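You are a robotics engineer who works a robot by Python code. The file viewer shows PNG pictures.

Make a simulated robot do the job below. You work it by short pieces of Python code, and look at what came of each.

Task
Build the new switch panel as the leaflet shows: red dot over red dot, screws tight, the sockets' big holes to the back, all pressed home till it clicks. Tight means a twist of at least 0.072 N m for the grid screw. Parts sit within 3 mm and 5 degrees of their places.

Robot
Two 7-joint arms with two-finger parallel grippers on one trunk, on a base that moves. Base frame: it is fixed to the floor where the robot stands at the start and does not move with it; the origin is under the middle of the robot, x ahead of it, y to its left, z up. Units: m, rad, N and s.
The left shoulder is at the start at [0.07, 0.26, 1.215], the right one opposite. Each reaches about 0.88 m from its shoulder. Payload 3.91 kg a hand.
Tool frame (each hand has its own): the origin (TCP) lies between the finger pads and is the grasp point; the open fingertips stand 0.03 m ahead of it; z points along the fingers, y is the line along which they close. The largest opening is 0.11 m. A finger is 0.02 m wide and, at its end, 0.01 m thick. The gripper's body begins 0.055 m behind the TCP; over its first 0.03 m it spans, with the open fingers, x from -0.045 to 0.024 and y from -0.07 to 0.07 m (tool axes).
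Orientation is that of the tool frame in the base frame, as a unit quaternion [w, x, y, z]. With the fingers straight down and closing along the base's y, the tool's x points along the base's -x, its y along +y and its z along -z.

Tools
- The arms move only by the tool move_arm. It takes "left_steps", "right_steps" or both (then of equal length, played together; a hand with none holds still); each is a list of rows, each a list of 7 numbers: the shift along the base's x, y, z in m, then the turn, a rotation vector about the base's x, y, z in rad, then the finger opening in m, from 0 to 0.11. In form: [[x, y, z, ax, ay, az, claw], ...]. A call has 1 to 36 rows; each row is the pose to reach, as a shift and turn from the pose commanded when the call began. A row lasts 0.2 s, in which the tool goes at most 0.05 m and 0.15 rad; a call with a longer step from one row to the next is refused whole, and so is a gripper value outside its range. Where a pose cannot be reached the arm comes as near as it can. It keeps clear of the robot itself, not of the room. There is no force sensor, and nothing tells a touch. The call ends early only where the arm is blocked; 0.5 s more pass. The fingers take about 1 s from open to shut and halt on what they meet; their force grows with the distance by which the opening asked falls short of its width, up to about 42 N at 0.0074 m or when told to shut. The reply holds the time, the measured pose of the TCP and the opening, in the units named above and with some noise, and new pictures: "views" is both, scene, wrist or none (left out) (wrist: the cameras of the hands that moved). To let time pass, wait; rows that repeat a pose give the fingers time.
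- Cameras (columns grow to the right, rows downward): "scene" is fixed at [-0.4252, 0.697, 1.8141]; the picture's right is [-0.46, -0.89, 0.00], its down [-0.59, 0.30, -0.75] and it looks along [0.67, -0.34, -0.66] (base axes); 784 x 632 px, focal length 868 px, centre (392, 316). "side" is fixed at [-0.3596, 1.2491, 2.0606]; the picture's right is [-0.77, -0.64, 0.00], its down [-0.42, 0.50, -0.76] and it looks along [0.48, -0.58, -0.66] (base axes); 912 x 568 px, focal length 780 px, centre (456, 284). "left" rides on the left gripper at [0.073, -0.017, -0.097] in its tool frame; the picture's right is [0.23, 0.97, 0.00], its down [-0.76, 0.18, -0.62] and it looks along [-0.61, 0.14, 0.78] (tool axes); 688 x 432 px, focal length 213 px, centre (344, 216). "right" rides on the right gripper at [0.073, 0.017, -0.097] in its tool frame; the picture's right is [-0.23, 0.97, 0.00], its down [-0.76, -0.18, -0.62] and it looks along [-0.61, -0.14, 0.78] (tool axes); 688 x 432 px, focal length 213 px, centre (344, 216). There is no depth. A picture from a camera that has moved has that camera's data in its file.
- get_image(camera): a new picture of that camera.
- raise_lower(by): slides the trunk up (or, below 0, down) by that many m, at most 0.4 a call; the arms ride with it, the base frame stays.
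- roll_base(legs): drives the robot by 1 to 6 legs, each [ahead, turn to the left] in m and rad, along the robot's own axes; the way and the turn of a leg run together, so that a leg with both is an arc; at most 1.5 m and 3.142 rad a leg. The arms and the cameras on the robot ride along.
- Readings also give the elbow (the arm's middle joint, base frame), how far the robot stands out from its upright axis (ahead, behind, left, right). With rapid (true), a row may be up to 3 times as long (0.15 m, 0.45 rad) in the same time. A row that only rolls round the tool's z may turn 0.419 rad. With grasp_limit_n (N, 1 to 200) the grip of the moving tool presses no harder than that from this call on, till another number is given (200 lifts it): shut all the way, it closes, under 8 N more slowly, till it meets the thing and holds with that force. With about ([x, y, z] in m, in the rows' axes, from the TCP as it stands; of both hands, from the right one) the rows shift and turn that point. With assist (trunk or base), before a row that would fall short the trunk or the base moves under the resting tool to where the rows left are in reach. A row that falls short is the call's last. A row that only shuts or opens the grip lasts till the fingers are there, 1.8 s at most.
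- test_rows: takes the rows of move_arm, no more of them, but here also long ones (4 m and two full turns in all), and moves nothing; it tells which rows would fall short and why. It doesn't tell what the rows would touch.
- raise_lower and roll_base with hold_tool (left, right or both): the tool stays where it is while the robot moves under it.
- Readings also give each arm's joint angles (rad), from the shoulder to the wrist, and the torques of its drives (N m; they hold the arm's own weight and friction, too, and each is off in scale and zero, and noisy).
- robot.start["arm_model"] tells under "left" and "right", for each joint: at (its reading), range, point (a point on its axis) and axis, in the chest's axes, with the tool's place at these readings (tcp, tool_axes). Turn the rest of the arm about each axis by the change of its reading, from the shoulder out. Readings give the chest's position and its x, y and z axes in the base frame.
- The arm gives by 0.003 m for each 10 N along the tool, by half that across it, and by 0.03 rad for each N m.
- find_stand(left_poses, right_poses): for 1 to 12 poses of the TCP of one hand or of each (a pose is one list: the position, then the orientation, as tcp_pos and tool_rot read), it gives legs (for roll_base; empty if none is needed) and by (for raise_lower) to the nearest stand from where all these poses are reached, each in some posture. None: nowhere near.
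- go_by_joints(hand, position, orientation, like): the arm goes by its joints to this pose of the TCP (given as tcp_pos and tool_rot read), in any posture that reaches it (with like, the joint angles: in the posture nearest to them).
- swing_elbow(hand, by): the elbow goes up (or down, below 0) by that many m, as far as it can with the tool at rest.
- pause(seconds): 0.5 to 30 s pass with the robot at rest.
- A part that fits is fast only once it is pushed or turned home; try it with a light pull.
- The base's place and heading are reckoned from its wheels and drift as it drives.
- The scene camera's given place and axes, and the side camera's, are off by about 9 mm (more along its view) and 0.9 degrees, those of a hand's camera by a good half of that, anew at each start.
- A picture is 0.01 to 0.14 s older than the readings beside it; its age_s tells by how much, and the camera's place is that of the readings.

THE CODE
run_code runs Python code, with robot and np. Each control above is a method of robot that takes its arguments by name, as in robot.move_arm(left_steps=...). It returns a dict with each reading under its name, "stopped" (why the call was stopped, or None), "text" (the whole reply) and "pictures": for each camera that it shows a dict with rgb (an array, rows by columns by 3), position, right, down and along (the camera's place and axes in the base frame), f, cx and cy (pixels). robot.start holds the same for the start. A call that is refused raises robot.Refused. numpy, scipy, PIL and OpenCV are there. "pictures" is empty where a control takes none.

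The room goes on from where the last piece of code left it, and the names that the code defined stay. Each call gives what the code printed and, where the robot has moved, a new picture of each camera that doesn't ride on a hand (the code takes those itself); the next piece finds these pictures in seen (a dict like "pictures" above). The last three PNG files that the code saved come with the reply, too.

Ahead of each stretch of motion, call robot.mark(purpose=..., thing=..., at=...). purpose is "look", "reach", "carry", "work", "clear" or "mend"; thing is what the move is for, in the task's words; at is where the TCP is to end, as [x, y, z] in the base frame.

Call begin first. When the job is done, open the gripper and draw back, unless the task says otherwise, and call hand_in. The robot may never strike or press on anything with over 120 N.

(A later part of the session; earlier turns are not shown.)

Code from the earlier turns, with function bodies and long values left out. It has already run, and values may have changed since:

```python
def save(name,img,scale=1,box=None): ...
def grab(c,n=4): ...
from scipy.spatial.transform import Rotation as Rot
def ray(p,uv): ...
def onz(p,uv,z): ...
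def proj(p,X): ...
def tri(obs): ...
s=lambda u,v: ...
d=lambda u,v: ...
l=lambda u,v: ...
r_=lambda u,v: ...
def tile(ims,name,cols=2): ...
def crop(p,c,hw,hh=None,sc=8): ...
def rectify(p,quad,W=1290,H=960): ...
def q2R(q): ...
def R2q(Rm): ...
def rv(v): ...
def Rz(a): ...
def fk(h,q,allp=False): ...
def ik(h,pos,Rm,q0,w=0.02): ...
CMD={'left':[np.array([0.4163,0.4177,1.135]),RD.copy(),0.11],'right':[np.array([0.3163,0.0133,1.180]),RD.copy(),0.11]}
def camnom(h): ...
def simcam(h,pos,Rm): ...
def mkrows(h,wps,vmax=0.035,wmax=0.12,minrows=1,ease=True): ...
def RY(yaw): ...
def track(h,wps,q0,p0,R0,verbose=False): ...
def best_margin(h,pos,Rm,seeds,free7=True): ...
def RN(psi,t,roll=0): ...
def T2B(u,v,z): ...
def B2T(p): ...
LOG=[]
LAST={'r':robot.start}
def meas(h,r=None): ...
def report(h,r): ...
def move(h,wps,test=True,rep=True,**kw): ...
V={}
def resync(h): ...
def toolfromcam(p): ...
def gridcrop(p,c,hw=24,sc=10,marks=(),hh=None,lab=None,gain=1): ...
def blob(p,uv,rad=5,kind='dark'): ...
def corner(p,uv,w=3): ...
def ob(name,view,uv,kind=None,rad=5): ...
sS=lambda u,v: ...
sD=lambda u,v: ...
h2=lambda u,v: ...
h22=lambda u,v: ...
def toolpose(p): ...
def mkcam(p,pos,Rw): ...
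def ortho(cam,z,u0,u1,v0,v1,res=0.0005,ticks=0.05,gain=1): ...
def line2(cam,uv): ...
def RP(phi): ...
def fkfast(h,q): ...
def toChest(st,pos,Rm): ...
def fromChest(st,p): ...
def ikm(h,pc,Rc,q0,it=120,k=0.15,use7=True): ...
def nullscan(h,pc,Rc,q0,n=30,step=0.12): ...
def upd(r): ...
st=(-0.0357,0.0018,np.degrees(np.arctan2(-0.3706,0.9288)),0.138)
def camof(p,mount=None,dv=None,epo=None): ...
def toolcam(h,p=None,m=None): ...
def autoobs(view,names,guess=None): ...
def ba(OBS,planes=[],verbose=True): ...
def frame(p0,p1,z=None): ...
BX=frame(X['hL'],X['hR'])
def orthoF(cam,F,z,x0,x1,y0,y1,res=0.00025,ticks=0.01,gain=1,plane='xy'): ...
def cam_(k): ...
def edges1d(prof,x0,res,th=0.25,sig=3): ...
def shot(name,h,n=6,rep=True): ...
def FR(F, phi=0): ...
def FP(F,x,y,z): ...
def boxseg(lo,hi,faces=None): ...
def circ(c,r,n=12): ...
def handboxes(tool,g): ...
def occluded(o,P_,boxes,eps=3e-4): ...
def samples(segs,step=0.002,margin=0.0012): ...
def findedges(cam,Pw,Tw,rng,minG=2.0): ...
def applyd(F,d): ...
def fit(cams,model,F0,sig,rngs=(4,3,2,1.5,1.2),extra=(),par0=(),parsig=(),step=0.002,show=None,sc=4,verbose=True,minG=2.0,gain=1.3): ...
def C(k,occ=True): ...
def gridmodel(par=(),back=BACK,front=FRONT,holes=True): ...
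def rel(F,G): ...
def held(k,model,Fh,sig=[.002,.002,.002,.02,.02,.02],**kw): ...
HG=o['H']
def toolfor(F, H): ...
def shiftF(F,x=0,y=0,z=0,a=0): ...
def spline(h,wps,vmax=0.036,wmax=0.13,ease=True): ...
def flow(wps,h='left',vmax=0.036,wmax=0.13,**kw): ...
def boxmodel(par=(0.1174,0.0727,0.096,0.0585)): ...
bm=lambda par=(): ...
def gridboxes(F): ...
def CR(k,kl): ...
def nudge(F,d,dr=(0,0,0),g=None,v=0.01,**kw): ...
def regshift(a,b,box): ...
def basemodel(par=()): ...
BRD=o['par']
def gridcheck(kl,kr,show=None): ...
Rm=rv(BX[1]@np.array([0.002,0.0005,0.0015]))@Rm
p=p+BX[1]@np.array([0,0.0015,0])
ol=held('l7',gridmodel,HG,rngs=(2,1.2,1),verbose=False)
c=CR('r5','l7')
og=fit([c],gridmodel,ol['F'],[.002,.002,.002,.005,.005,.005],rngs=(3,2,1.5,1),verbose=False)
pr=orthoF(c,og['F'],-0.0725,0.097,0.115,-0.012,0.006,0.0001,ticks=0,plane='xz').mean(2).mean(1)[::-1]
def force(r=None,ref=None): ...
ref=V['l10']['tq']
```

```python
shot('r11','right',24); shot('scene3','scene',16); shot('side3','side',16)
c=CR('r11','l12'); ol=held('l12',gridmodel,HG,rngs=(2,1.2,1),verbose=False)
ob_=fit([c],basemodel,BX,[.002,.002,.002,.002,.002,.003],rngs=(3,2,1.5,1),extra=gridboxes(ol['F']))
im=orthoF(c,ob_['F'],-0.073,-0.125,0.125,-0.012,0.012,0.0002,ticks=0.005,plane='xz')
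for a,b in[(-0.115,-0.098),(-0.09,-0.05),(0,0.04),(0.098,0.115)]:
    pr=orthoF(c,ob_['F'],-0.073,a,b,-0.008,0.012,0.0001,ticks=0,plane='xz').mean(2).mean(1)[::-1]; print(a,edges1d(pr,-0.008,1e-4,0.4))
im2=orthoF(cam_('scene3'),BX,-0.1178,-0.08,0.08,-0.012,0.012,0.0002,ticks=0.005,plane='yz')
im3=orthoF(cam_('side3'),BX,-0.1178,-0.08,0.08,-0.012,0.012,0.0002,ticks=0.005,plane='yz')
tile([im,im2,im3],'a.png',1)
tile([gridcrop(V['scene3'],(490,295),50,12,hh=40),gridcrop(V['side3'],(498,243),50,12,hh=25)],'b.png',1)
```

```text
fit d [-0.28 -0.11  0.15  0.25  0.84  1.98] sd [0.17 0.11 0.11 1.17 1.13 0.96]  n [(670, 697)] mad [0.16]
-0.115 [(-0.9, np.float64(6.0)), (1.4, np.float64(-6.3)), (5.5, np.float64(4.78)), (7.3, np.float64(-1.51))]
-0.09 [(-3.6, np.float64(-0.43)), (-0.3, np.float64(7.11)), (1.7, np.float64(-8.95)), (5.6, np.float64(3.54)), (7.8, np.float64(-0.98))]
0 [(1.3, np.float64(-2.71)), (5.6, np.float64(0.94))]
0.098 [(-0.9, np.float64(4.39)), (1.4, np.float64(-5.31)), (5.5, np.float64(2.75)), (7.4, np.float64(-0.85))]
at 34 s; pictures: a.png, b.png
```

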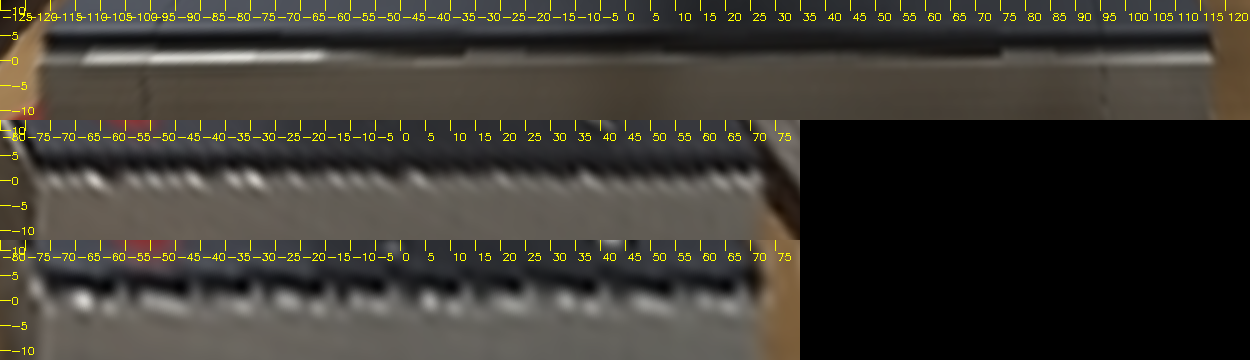

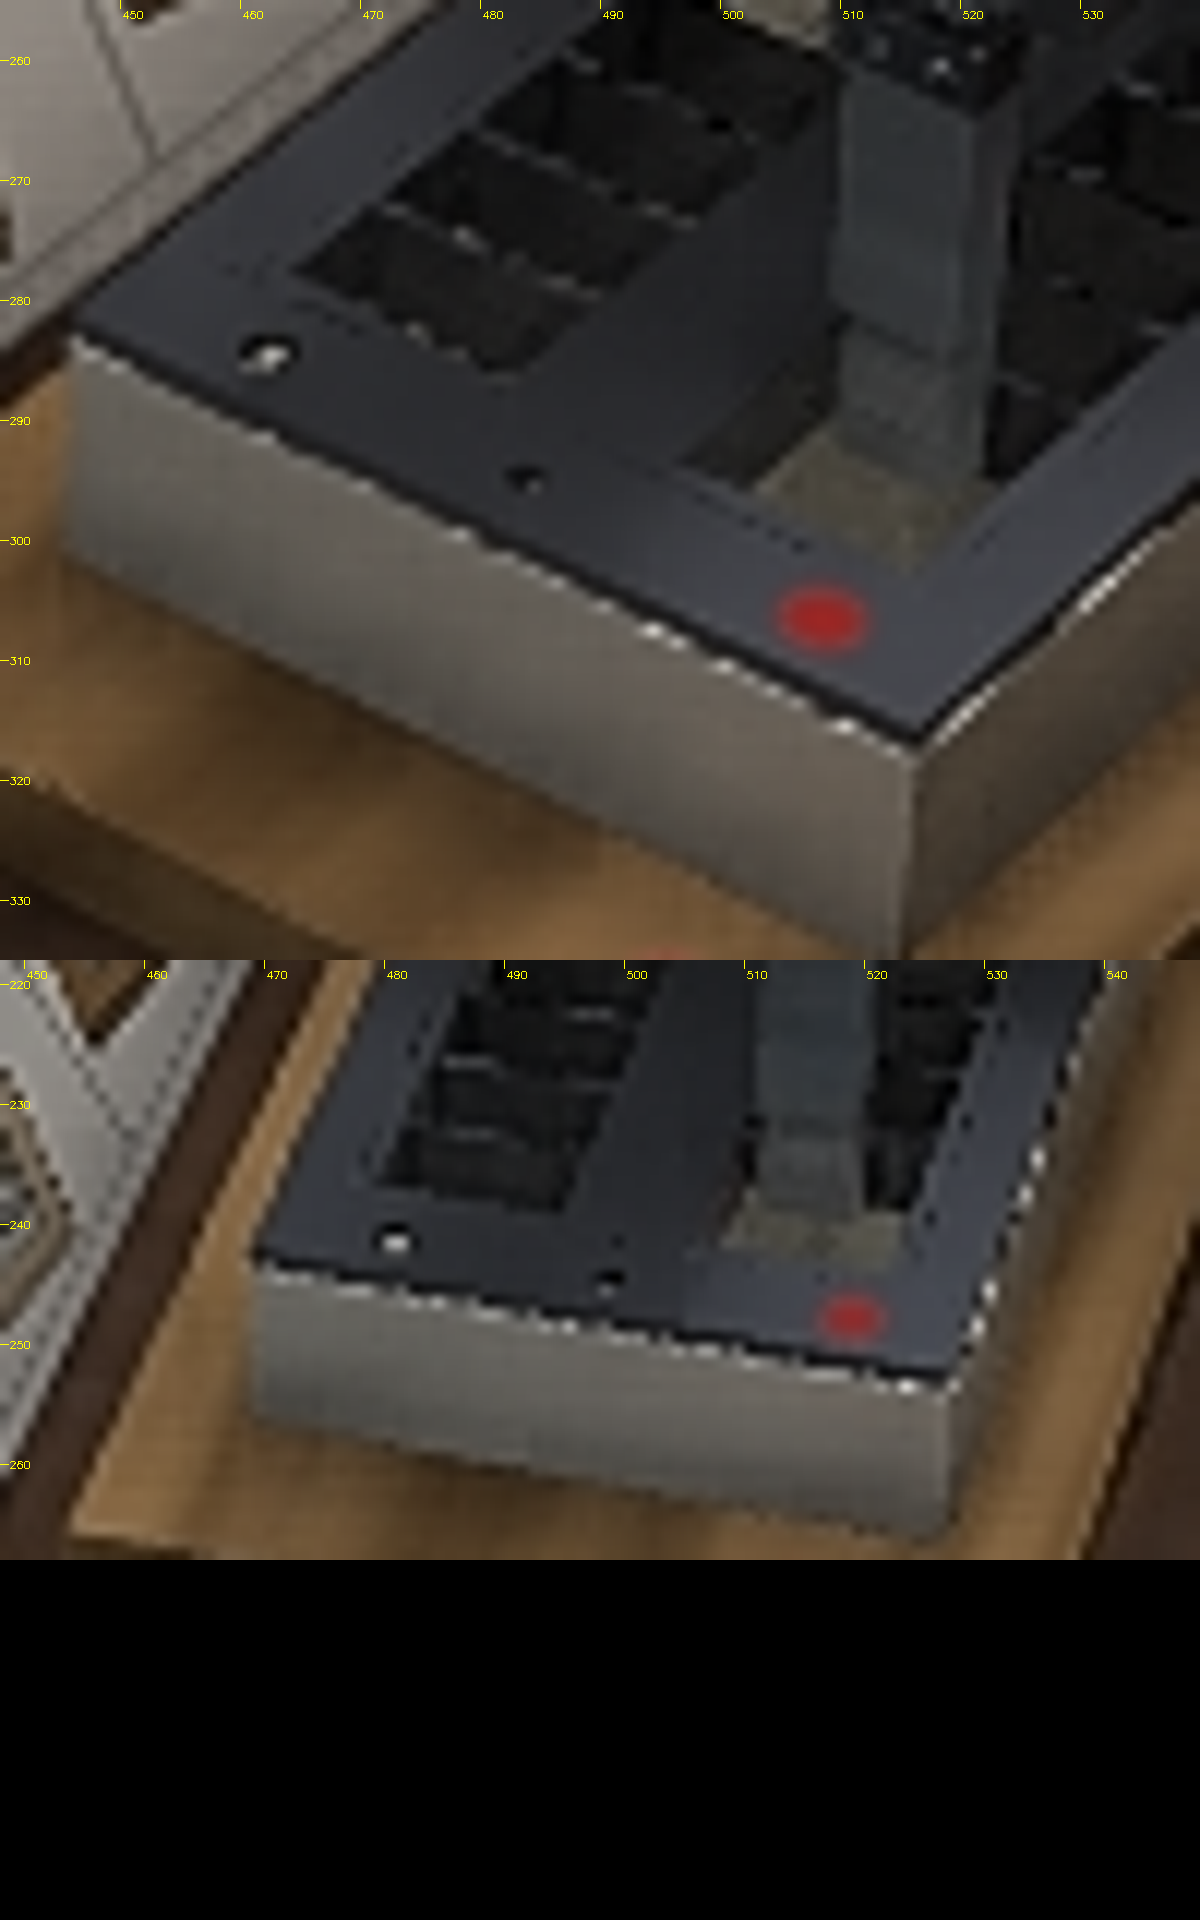

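```python
r=nudge(BX,(0,0,-6),v=0.002); print(force(ref=ref))
shot('l13','left',4); shot('r12','right',6); gridcheck('l13','r12')
save('c.png',V['r12'],5,(190,20,450,180))
```

```text
left t 35.4 stop None pos [ 0.5211 -0.0552  0.9008] err mm [-0.2  0.3 14.3] rot err mrad [-0.3 -1.6 -1.4] grip 0.0938 q [1.332, 0.286, -1.845, 1.339, -1.183, -0.143, 0.265]
[-2.4  2.9 28.7]
l13 tool-cmd mm [ 0.18 -0.55 14.85] mrad [-2.2 -1.2 -2.2] meas-cam [-0.76  1.72 -1.13]
fit d [-0.25  0.08 -0.19  0.04  0.3   1.66] sd [0.16 0.11 0.11 1.15 1.09 0.94]  n [(787, 811)] mad [0.21]
fit d [ 1.01 -0.96 -1.23 -0.45 -0.08 -0.17] sd [0.42 0.38 0.16 1.65 1.96 1.56]  n [(74, 237)] mad [0.08]
in hand (array([-0.0995, -0.1206,  0.4208]), array([-2.2231,  2.3164,  0.9504]))
right (array([ 0.4964, -0.5552,  5.6401]), array([ 1.1502,  0.5589, -1.0142]))
left (array([ 0.1922, -0.0423,  5.6314]), array([2.9403, 0.3819, 1.4114]))
readings (array([ 1.2024, -0.9983,  4.4002]), array([2.4898, 0.3067, 1.2449]))
torques [ 9.24 -1.36 -0.79  0.63  0.95 -0.59 -0.29]
at 35 s; pictures: scene, side, c.png
```

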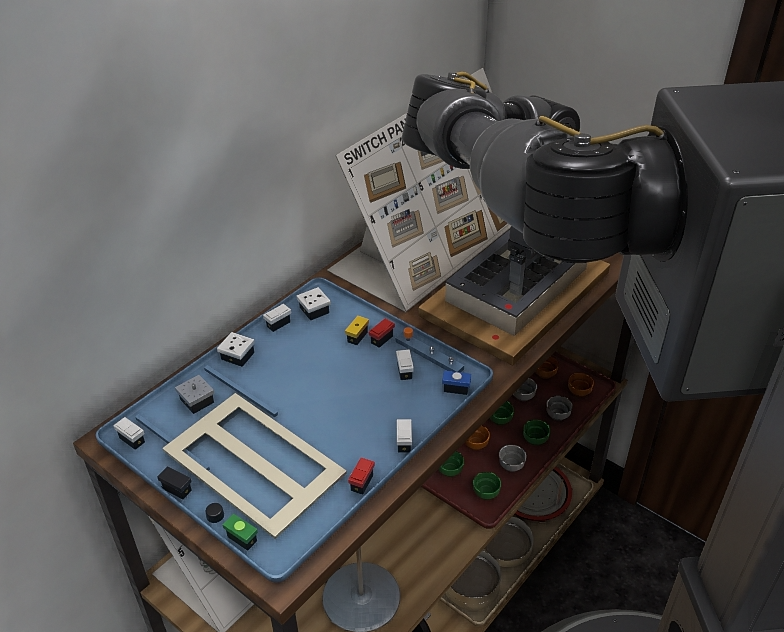

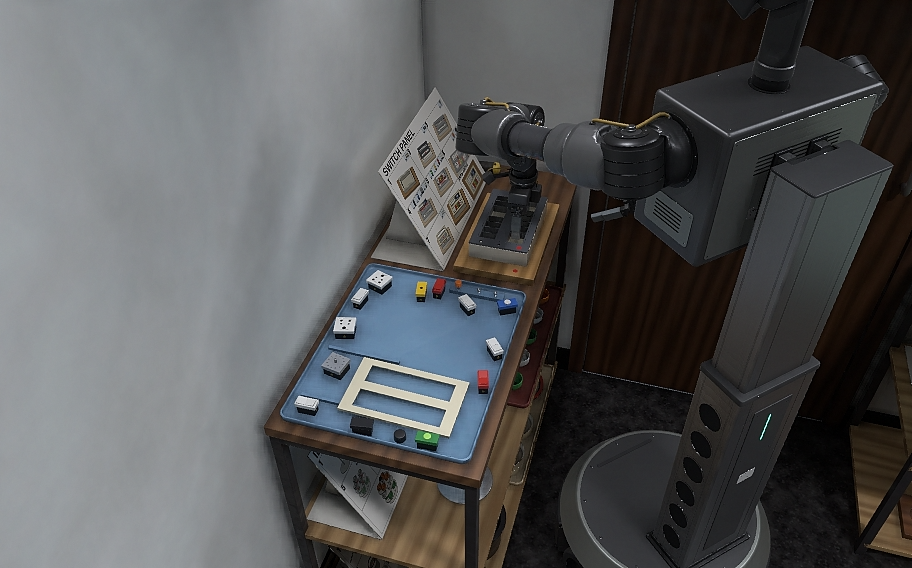

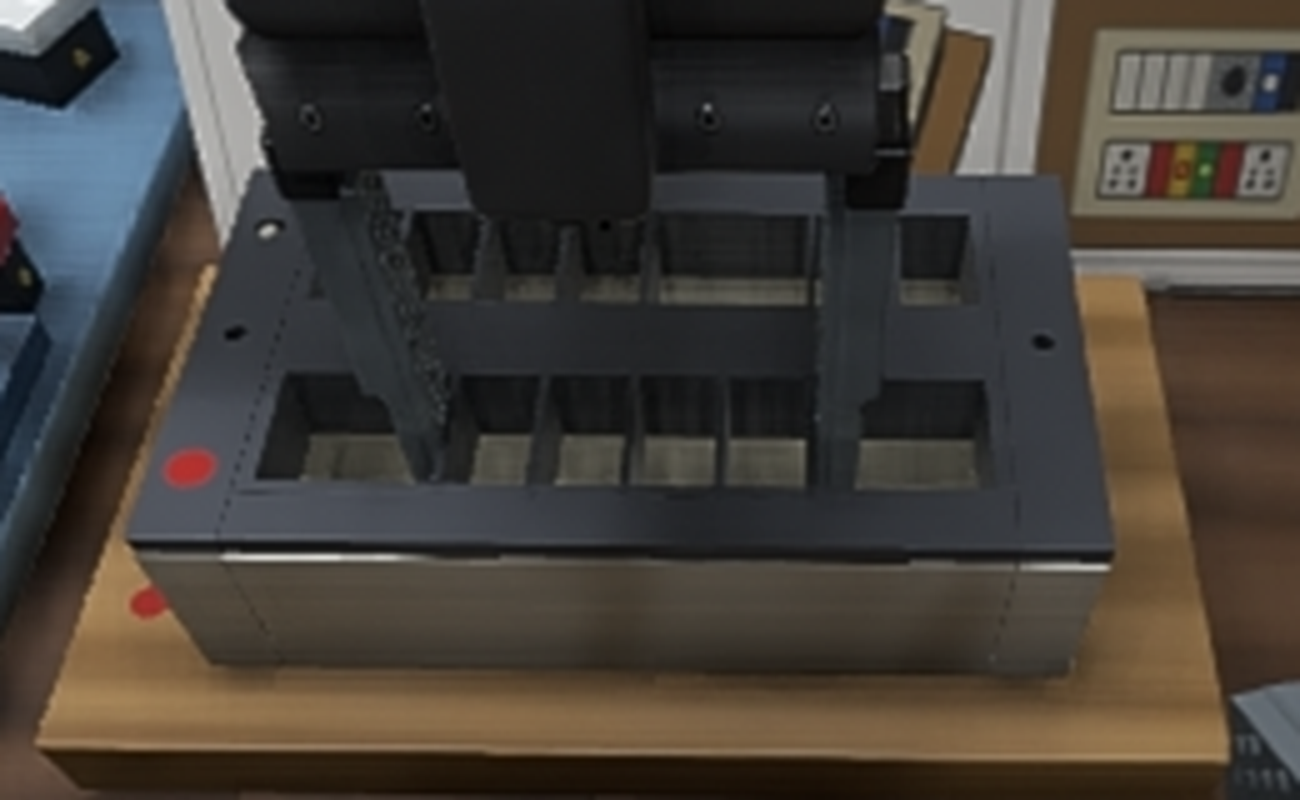

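```python
r=nudge(BX,(0,0,17.5),v=0.004); print(force(ref=ref))
shot('l14','left',4); shot('r13','right',6); gridcheck('l14','r13')
```

```text
left t 36.8 stop None pos [ 0.5217 -0.0545  0.9039] err mm [ 0.4  1.  -0.1] rot err mrad [-4.3  7.8 -1.4] grip 0.0938 q [1.337, 0.298, -1.838, 1.365, -1.194, -0.147, 0.279]
[-2.1 -1.5 -2.5]
l14 tool-cmd mm [-0.42  0.55  0.32] mrad [-2.2  6.1 -2.1] meas-cam [ 1.64  0.92 -0.88]
fit d [ 0.93  0.13  0.15 -0.65 -0.48  0.95] sd [0.16 0.12 0.13 1.3  1.3  1.14]  n [(737, 754)] mad [0.23]
fit d [-0.59 -0.   -0.16 -0.08  0.13  0.07] sd [1.05 2.   0.88 1.99 1.97 1.99]  n [(7, 176)] mad [0.03]
in hand (array([-0.1039, -0.1586,  0.4363]), array([-2.5579,  1.3939,  1.4374]))
right (array([-0.4867, -0.6853,  8.2001]), array([-5.6873,  0.0579, -0.4491]))
left (array([ 0.4921, -1.2634,  7.3607]), array([-4.4916,  2.1353,  1.7599]))
readings (array([-0.0937, -1.2629,  7.1978]), array([-4.5685,  2.2627,  1.8294]))
torques [22.96 -0.5   5.07  1.09 -0.24 -0.67 -0.33]
at 37 s; pictures: scene, side
```

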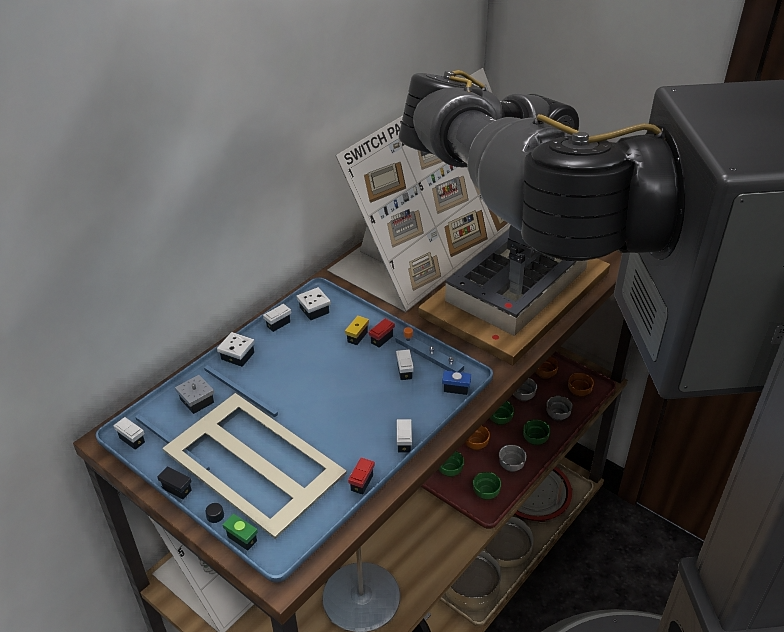

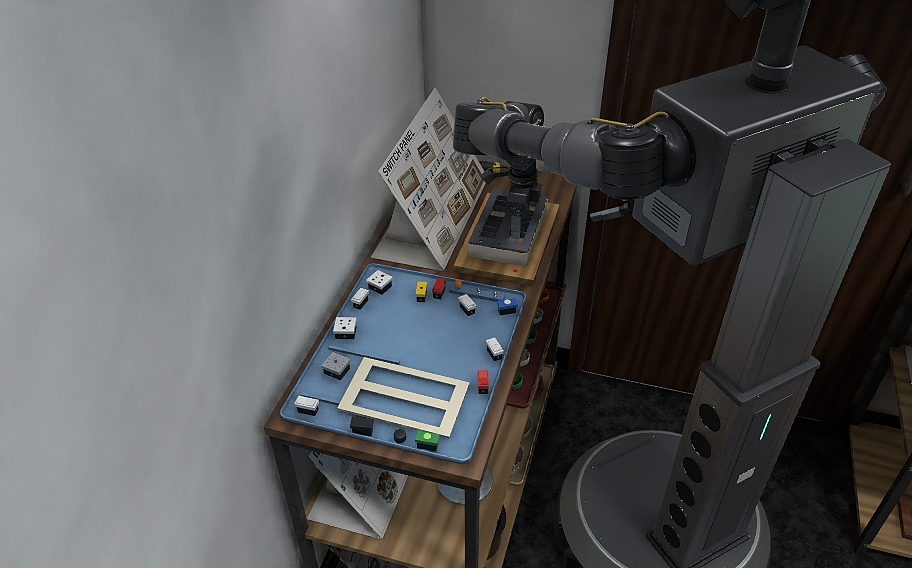

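```python
for kl,kr in[('l7','r5'),('l8','r6'),('l9','r7'),('l10','r8'),('l13','r12'),('l14','r13')]:
    ol=held(kl,gridmodel,HG,rngs=(2,1.2,1),verbose=False); c=CR(kr,kl)
    og=fit([c],gridmodel,ol['F'],[.002,.002,.002,.005,.005,.005],rngs=(3,2,1.5,1),verbose=False)
    pr=orthoF(c,og['F'],-0.0725,-0.11,0.11,-0.014,0.006,0.0001,ticks=0,plane='xz').mean(2).mean(1)[::-1]
    print(kr,edges1d(pr,-0.014,1e-4,0.4))
ol=held('l7',gridmodel,HG,rngs=(2,1.2,1),verbose=False); c=C('l7')
mk=lambda z:[proj(c,FP(ol['F'],-.1068+.0029*np.cos(a),.0029*np.sin(a),z)) for a in np.arange(0,6.28,.5)]
u0=proj(c,FP(ol['F'],-.1068,0,0))
pin=[(k,proj(cam_(k),FP(BX,-.1068,.045,0.003))) for k in['r1','r4','r3','r2']]
tile([gridcrop(V['l7'],u0,12,14,mk(z),lab=str(z),gain=1.8) for z in(-.003,-.004,-.005,-.006)]+[gridcrop(V[k],uv,12,14,[proj(cam_(k),FP(BX,-.1068,.045,z)) for z in(0,.004,.008)]) for k,uv in pin],'a.png',4)
```

```text
r5 [(-7.5, np.float64(0.64)), (-5.8, np.float64(-3.3)), (-3.2, np.float64(-0.47)), (-0.0, np.float64(3.77)), (1.6, np.float64(-0.56))]
r6 [(-12.6, np.float64(1.88)), (-6.5, np.float64(0.53)), (-4.4, np.float64(-3.18)), (-0.0, np.float64(2.49)), (1.8, np.float64(-0.47))]
r7 [(-8.2, np.float64(1.52)), (-4.2, np.float64(-2.97)), (-0.0, np.float64(2.47)), (2.0, np.float64(-0.5))]
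r8 [(-12.6, np.float64(0.54)), (-10.6, np.float64(-1.15)), (-6.6, np.float64(0.59)), (-4.2, np.float64(-2.26)), (-0.0, np.float64(2.55)), (2.1, np.float64(-0.49))]
r12 [(-6.3, np.float64(2.57)), (-4.1, np.float64(-4.29)), (-0.0, np.float64(2.38))]
r13 [(-9.6, np.float64(0.85)), (-7.6, np.float64(-1.66)), (-4.1, np.float64(-1.83)), (-0.0, np.float64(2.23)), (2.1, np.float64(-0.41))]
at 37 s; pictures: a.png
```

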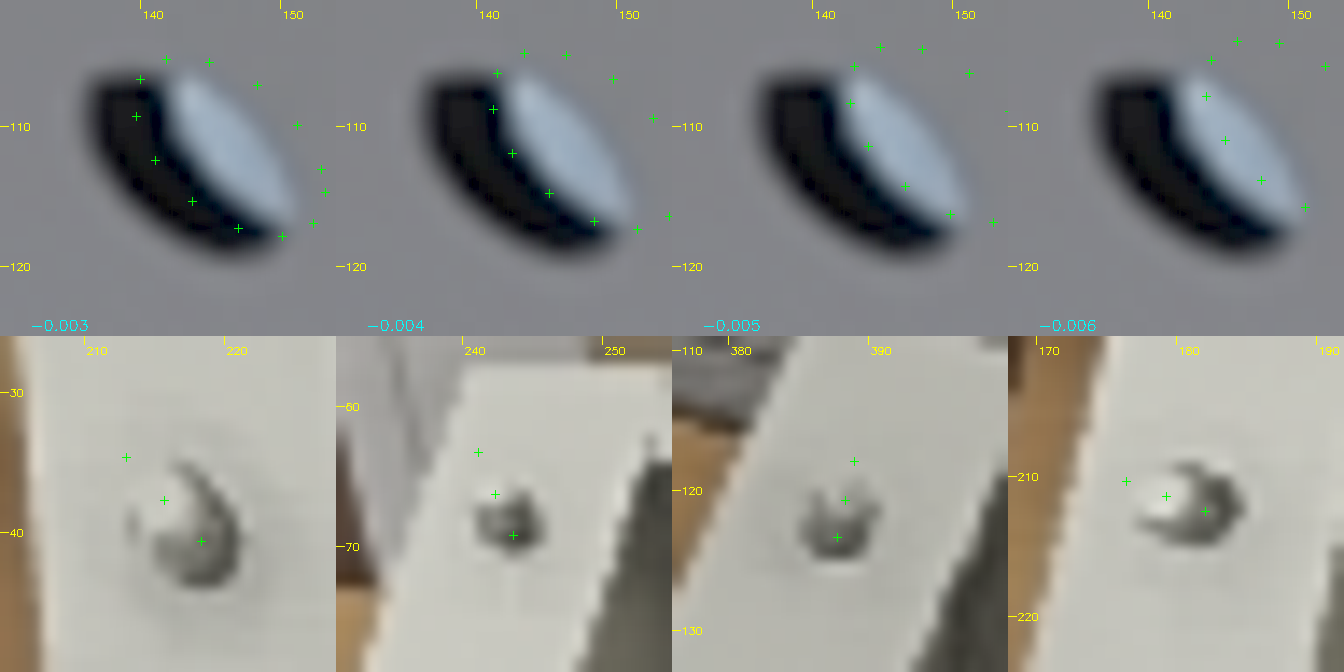

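```python
p,Rm,g=CMD['left']; p=p+BX[1]@np.array([-0.0001,0.00045,0]); zc=p[2]-0.003
def gq(tag):
    shot('lq','left',3,rep=False); shot('rq','right',6)
    ol=held('lq',gridmodel,HG,rngs=(2,1.2,1),verbose=False); c=CR('rq','lq')
    ob_=fit([c],basemodel,BX,[.002,.002,.002,.002,.002,.003],rngs=(3,2,1.5,1),extra=gridboxes(ol['F']),verbose=False)
    og=fit([c],gridmodel,ol['F'],[.002,.002,.002,.005,.005,.005],rngs=(3,2,1.5,1),verbose=False)
    a,b=rel(og['F'],ob_['F']); print(tag,'cmd',round((CMD['left'][0][2]-zc)*1e3,1),'grid',np.round(a,2),np.round(b,1),'inhand',np.round(rel(ol['H'],HG)[0],2),'read z',round((V['lq']['tp'][0][2]-zc)*1e3,2),'F',force(ref=ref))
robot.mark(purpose='mend',thing='grid',at=[p[0],p[1],zc])
up=lambda dz:np.array([p[0],p[1],zc+dz*1e-3])
r=move('left',[(up(18),Rm,0.0,0.008),(up(5),Rm,0.0,0.004),(up(1.5),Rm,0.0,0.002)],rep=False); gq('above')
r=move('left',[(up(-1.5),Rm,0.0,0.002)],rep=False); gq('touch')
r=move('left',[(up(-16),Rm,0.0,0.004)],rep=False); gq('press')
r=move('left',[(up(0),Rm,0.0,0.005)],rep=False); gq('slack')
r=move('left',[(up(1.3),Rm,0.0,0.005)],rep=False); gq('pull')
```

```text
above cmd 1.5 grid [-0.13 -0.33 13.67] [101.   -0.8   3.1] inhand [ 0.39 -0.53  1.16] read z 5.22 F [ 2.  -0.   6.5]
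touch cmd -1.5 grid [-0.07 -0.47 13.53] [97.6 -0.1  2.8] inhand [ 0.42 -0.51  1.04] read z 5.19 F [ 1.2  0.8 12.1]
press cmd -16.0 grid [ 0.08 -2.85 11.95] [42.   0.6  4.3] inhand [-0.11 -0.45 -0.3 ] read z 5.1 F [ 0.7  5.8 42.6]
slack cmd 0.0 grid [ 0.16 -2.56 12.08] [47.7  0.   3.6] inhand [-0.14 -0.49 -0.12] read z 5.12 F [-0.   0.1  8.4]
pull cmd 1.3 grid [ 0.15 -2.75 11.83] [44.5  1.2  2.7] inhand [-0.15 -0.49 -0.09] read z 5.44 F [ 2.  -0.6  4.1]
at 42 s; pictures: scene, side
```

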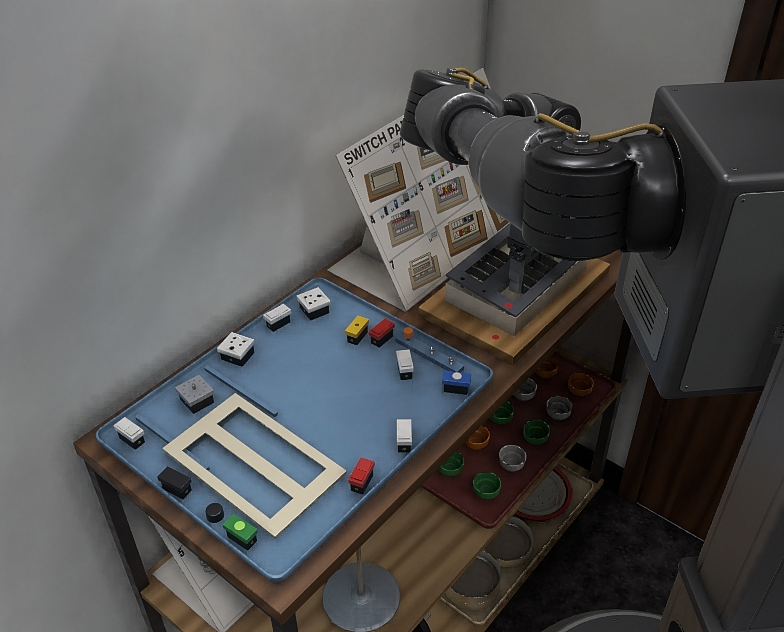

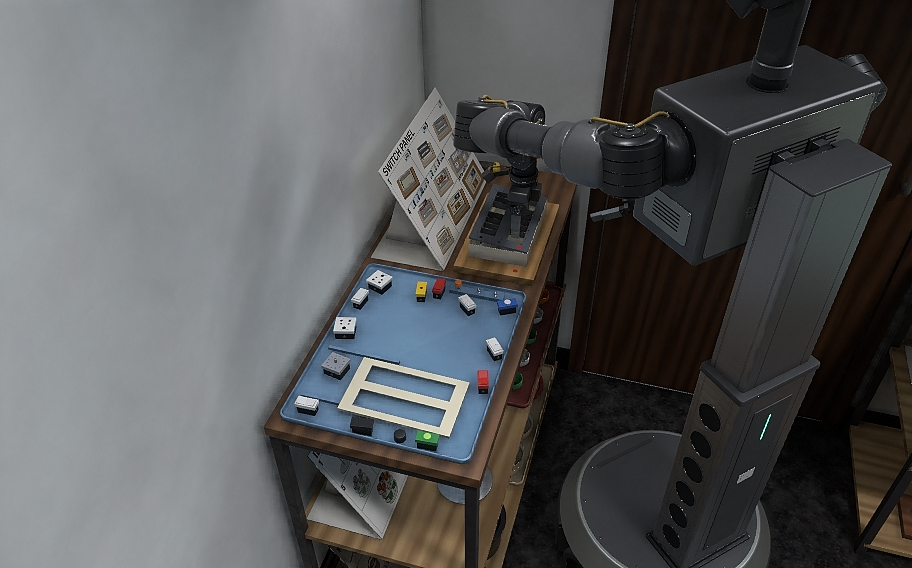

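```python
save('a.png',V['lq'],2); save('c.png',V['rq'],5,(190,20,450,180))
for (h,cm,r) in LOG[-7:]:
    print(r['time'],np.round(BX[1].T@(np.array(r['left_tcp_pos'])-BX[0])*1e3,1),np.round(BX[1].T@(cm[0]-BX[0])*1e3,1),np.round(BX[1].T@Rot.from_matrix(q2R(r['left_tool_rot'])@cm[1].T).as_rotvec()*1e3,1),r['left_grip_width'])
ol=held('lq',gridmodel,HG,sig=[.003,.003,.003,.1,.02,.02],rngs=(6,4,3,2,1.2,1),show='b.png',sc=3); print(rel(ol['H'],HG),rel(ol['F'],BX))
```

```text
35.4 [  0.1 -29.2  18.8] [  0.5 -29.1   4.5] [ 1.3 -0.9 -1.4] 0.0938
36.8 [ -0.3 -28.3  21.9] [  0.5 -29.1  22. ] [-8.9 -0.9 -1.4] 0.0938
38.7 [  0.2 -27.9  24.1] [  0.4 -28.7  20.5] [19.4 -2.5 -1.3] 0.0939
39.1 [  0.2 -27.9  24. ] [  0.4 -28.7  17.5] [19.7 -0.6 -1.3] 0.0938
40.2 [  0.3 -27.7  23.9] [  0.4 -28.7   3. ] [13.5 -1.3 -3.3] 0.0938
41.2 [  0.3 -27.7  23.9] [  0.4 -28.7  19. ] [11.5 -0.9 -1.4] 0.0938
41.5 [  0.3 -28.   23.9] [  0.4 -28.7  20.3] [ 9.6 -0.5 -1.4] 0.0938
fit d [-0.19 -1.16  3.65 96.69  0.01  3.83] sd [0.03 0.02 0.03 0.81 0.5  0.35]  n [(920, 1107)] mad [0.24]
(array([-0.1903, -1.1604,  3.652 ]), array([96.6895,  0.0126,  3.8326])) (array([ 0.6989, -0.7374, 12.8898]), array([107.634 ,   1.2751,   2.8587]))
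at 42 s; pictures: a.png, c.png, b.png
```

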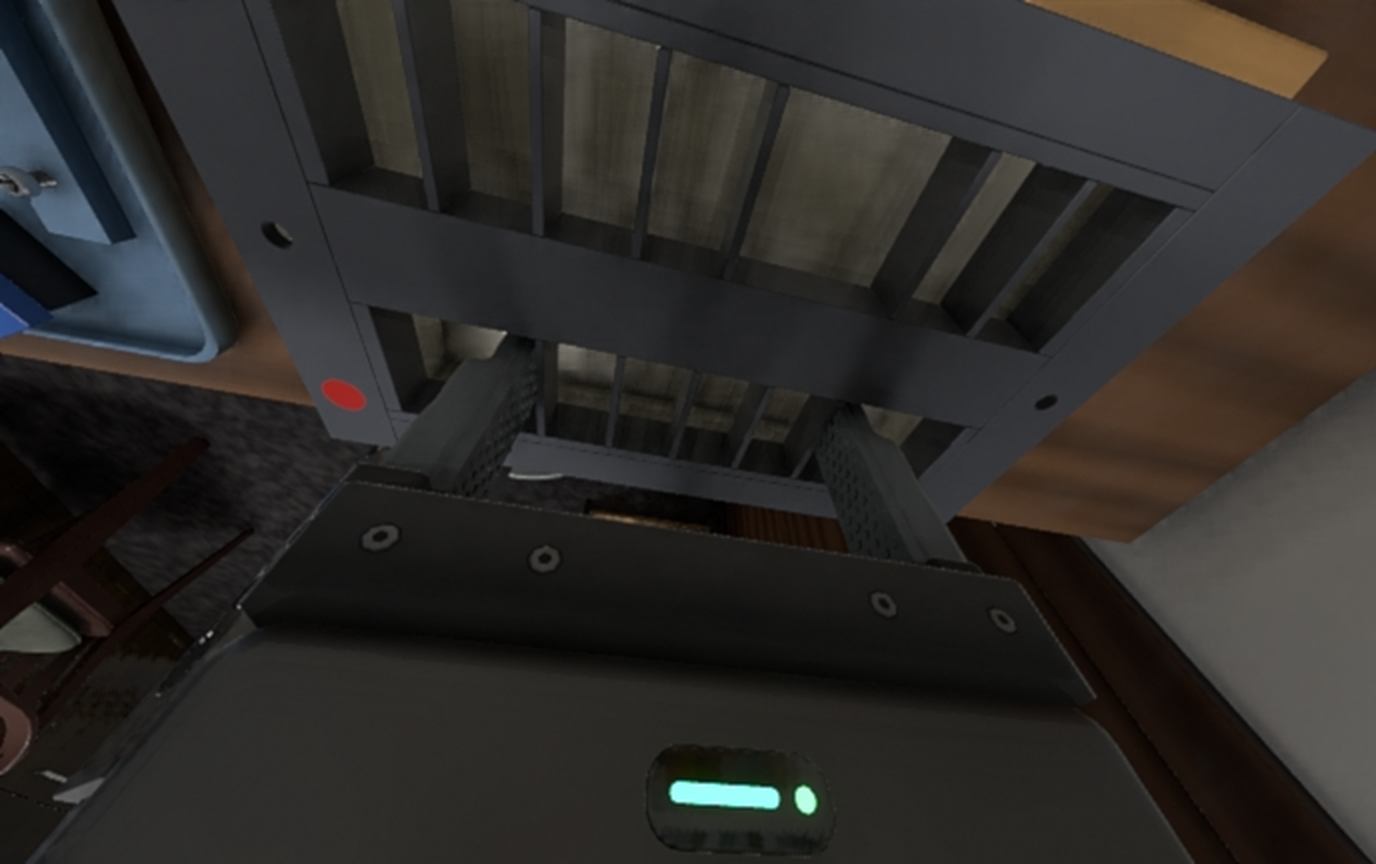

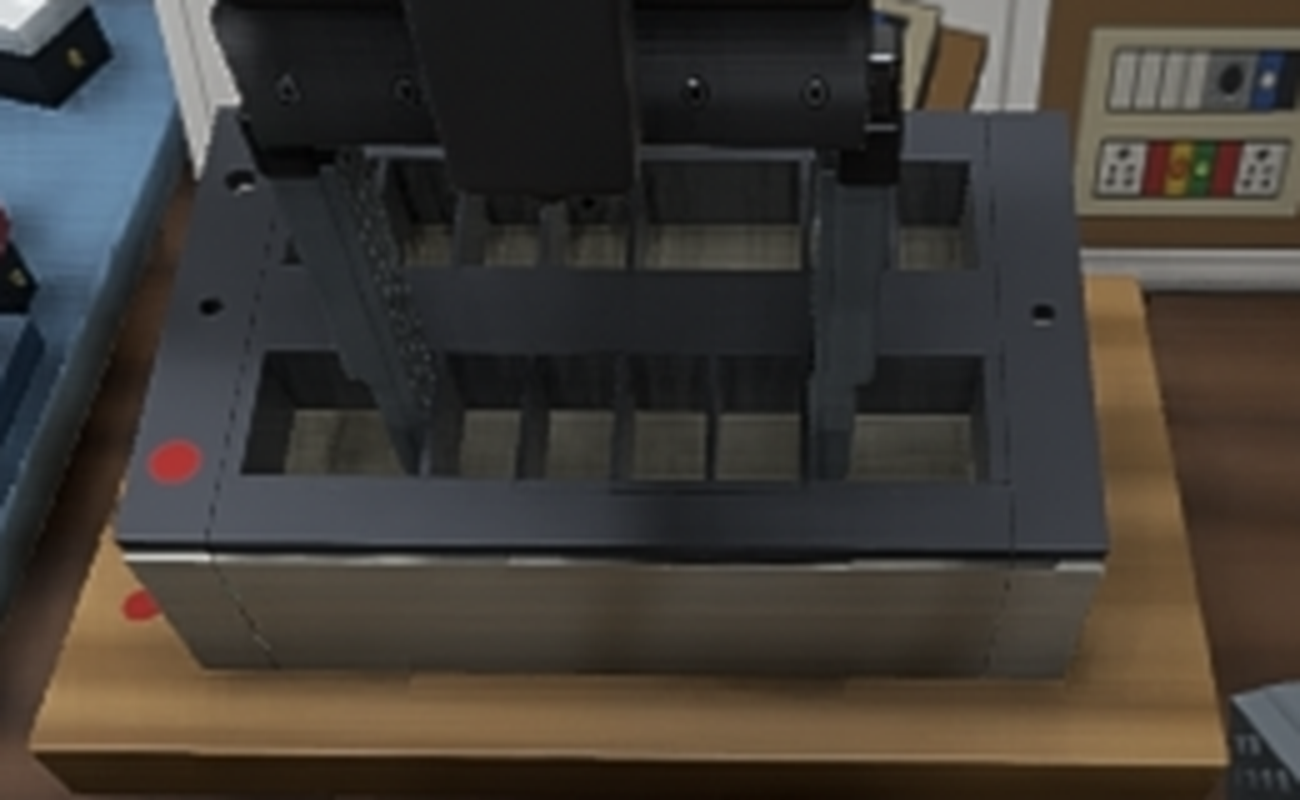

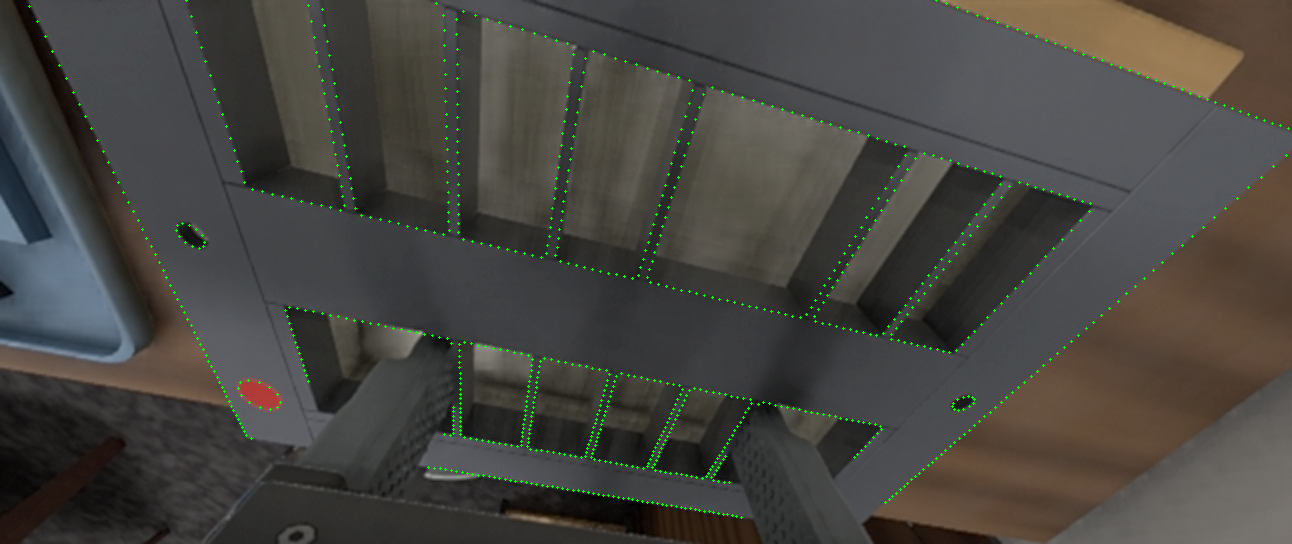

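```python
HG=ol['H']
pa,Ra=toolfor(shiftF(BX,0,-0.0005,0.0235),HG)
robot.mark(purpose='mend',thing='grid',at=list(pa))
r=move('left',[(pa,Ra,0.0,0.003)],wmax=0.02)
def gq(tag):
    global HG
    shot('lq','left',3,rep=False); shot('rq','right',6)
    ol=held('lq',gridmodel,HG,sig=[.003,.003,.003,.05,.02,.02],rngs=(5,3,2,1.2,1),verbose=False); c=CR('rq','lq')
    ob_=fit([c],basemodel,BX,[.002,.002,.002,.002,.002,.003],rngs=(3,2,1.5,1),extra=gridboxes(ol['F']),verbose=False)
    og=fit([c],gridmodel,ol['F'],[.002,.002,.002,.005,.005,.005],rngs=(3,2,1.5,1),verbose=False)
    a,b=rel(og['F'],ob_['F']); print(tag,'grid',np.round(a,2),np.round(b,1),'inhand',np.round(np.r_[rel(ol['H'],HG)],2),'read',np.round(np.r_[rel(ol['F'],BX)],2),'F',force(ref=ref))
    HG=ol['H']; return a,b
a,b=gq('lifted')
```

```text
left t 43.1 stop None pos [ 0.5244 -0.0516  0.9198] err mm [ 0.7  2.2 -0.1] rot err mrad [3.7 2.3 3.1] grip 0.0938 q [1.36, 0.323, -1.82, 1.34, -1.196, -0.024, 0.229]
lifted grid [-1.06  1.03 24.49] [-4.9  1.9  0.7] inhand [ 0.   -0.    0.02  0.07  0.28 -0.3 ] read [-0.97  0.68 24.32 -0.25  3.12  3.81] F [ 0.7 -0.2 -3.4]
at 43 s; pictures: scene, side
```

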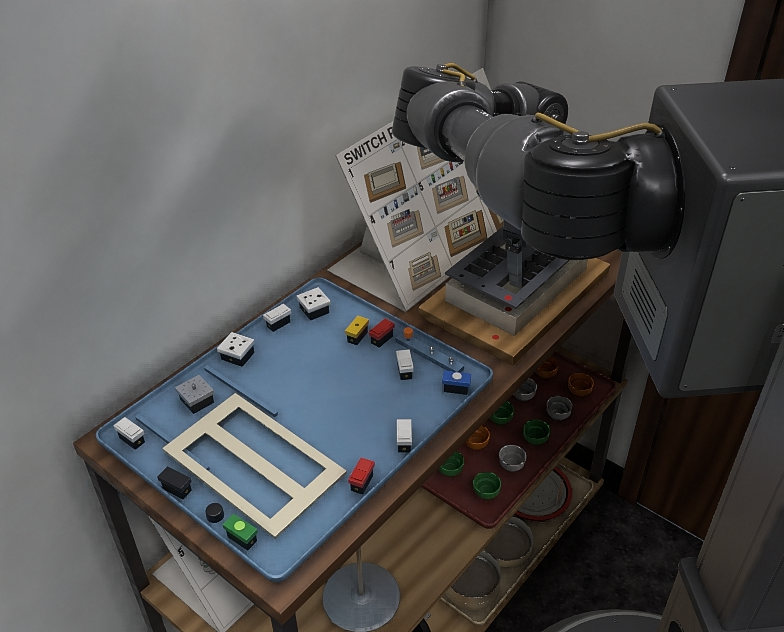

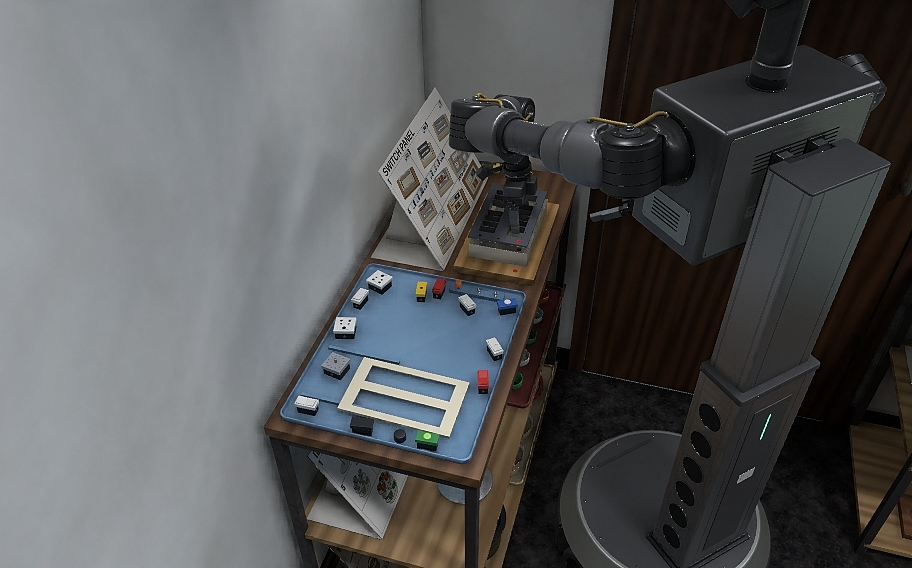

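```python
r=upd(robot.pause(seconds=1.0)); report('left',r); a,b=gq('1s')
r=upd(robot.pause(seconds=2.0)); report('left',r); a,b=gq('3s')
```

```text
left t 44.1 stop None pos [ 0.5245 -0.0515  0.9197] err mm [ 0.8  2.3 -0.2] rot err mrad [3.7 2.3 3.1] grip 0.0938 q [1.36, 0.325, -1.82, 1.34, -1.196, -0.026, 0.229]
1s grid [-1.08  1.15 24.38] [-4.4  2.8  1.8] inhand [ 0.    0.01 -0.    0.17  0.02  0.01] read [-1.09  0.81 24.26  0.3   3.    3.55] F [ 0.7 -0.4 -2.1]
left t 46.1 stop None pos [ 0.5245 -0.0515  0.9196] err mm [ 0.8  2.3 -0.3] rot err mrad [3.7 2.3 3.1] grip 0.0938 q [1.36, 0.325, -1.82, 1.34, -1.196, -0.026, 0.227]
3s grid [-1.05  1.18 24.25] [-4.4  3.1  2. ] inhand [ 0.   -0.   -0.01 -0.15  0.02  0.03] read [-1.04  0.79 24.15  0.19  3.03  3.59] F [ 0.6 -0.4 -2.5]
at 46 s; pictures: scene, side
```

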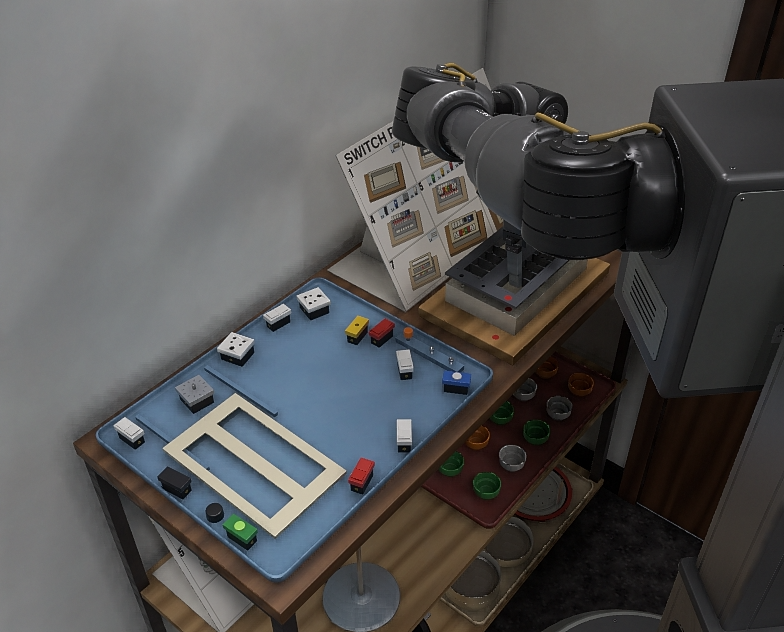

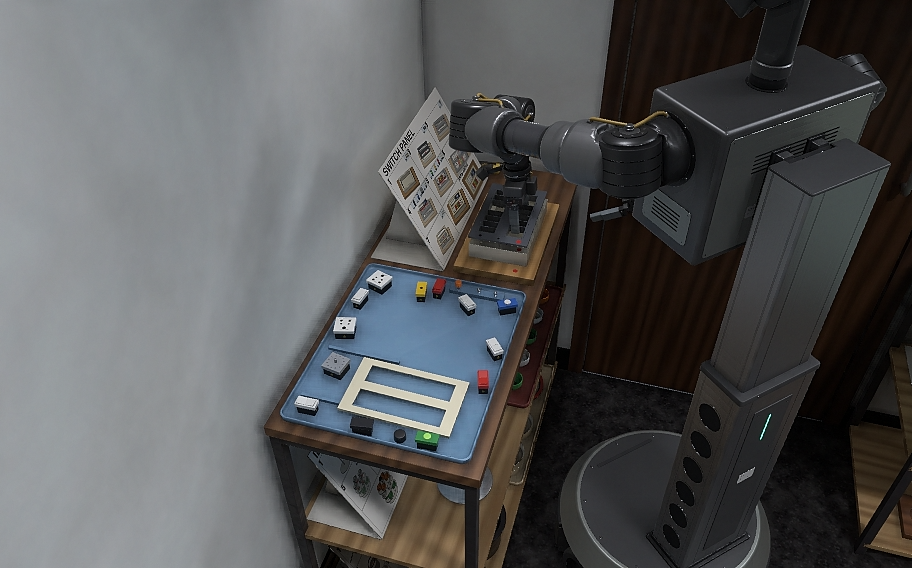

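```python
r=nudge(BX,(0.9,-1.2,-3.0),(2,-2,-2),v=0.002); a,b=gq('low')
```

```text
left t 46.9 stop None pos [ 0.5248 -0.0554  0.9153] err mm [ 1.9 -0.3 -1.6] rot err mrad [4.8 4.9 5.1] grip 0.0938 q [1.353, 0.318, -1.822, 1.328, -1.19, -0.028, 0.223]
low grid [ 0.09  0.08 20.61] [-3.5  2.5  1.5] inhand [ 0.    0.    0.03  0.65  0.54 -0.06] read [ 0.84 -0.3  19.32  1.72  3.65  2.  ] F [ 0.5 -0.6 -3.4]
at 47 s; pictures: scene, side
```

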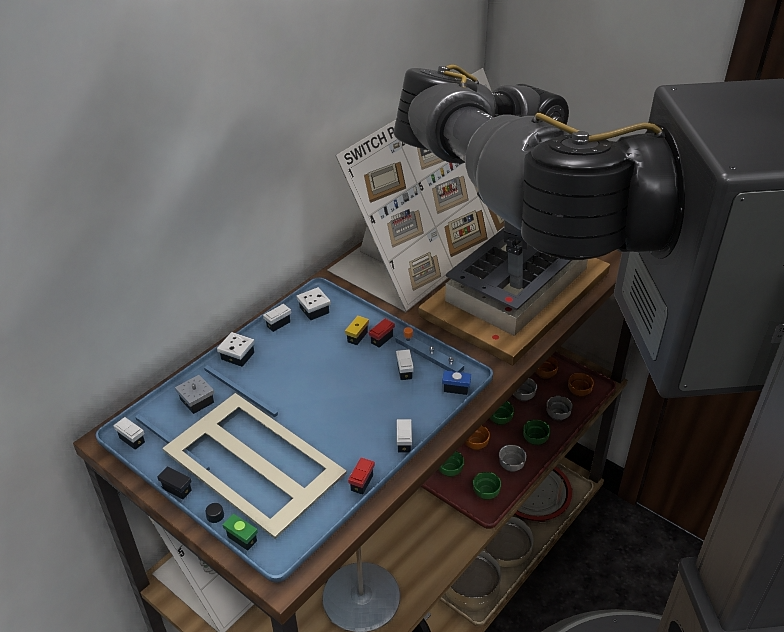

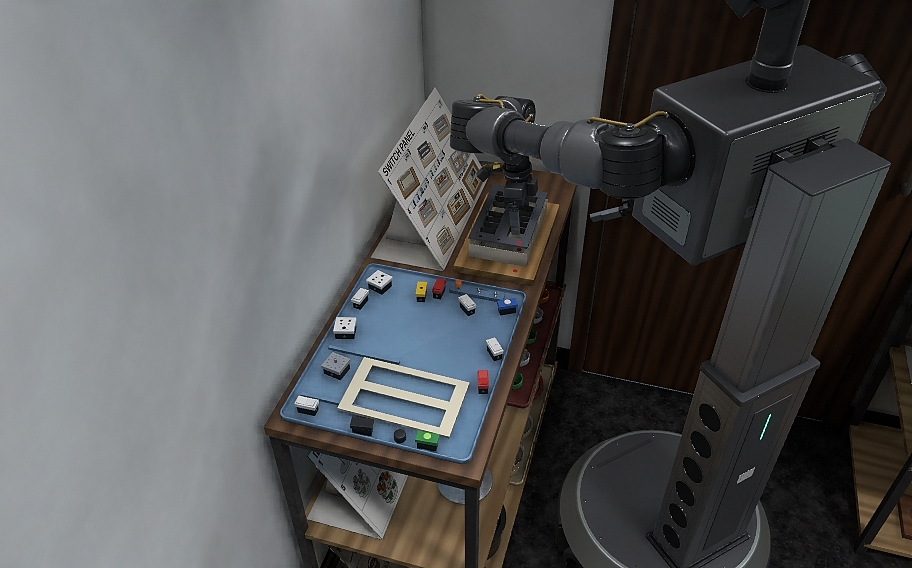

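```python
r=nudge(BX,(0,0,-9.0),(0,-1,-1),v=0.003); a,b=gq('in')
```

```text
left t 47.9 stop None pos [ 0.5234 -0.0539  0.9073] err mm [ 0.5  1.2 -0.6] rot err mrad [0.5 0.2 4.5] grip 0.0938 q [1.337, 0.316, -1.827, 1.319, -1.173, -0.04, 0.211]
in grid [-0.03 -0.9  12.  ] [ 0.3 -2.7 -2.4] inhand [ 0.01 -0.   -0.03 -0.6  -0.4   0.1 ] read [ 0.14 -1.3  11.08  4.81 -1.73 -2.57] F [-1.1 -0.6 -1.3]
at 48 s; pictures: scene, side
```

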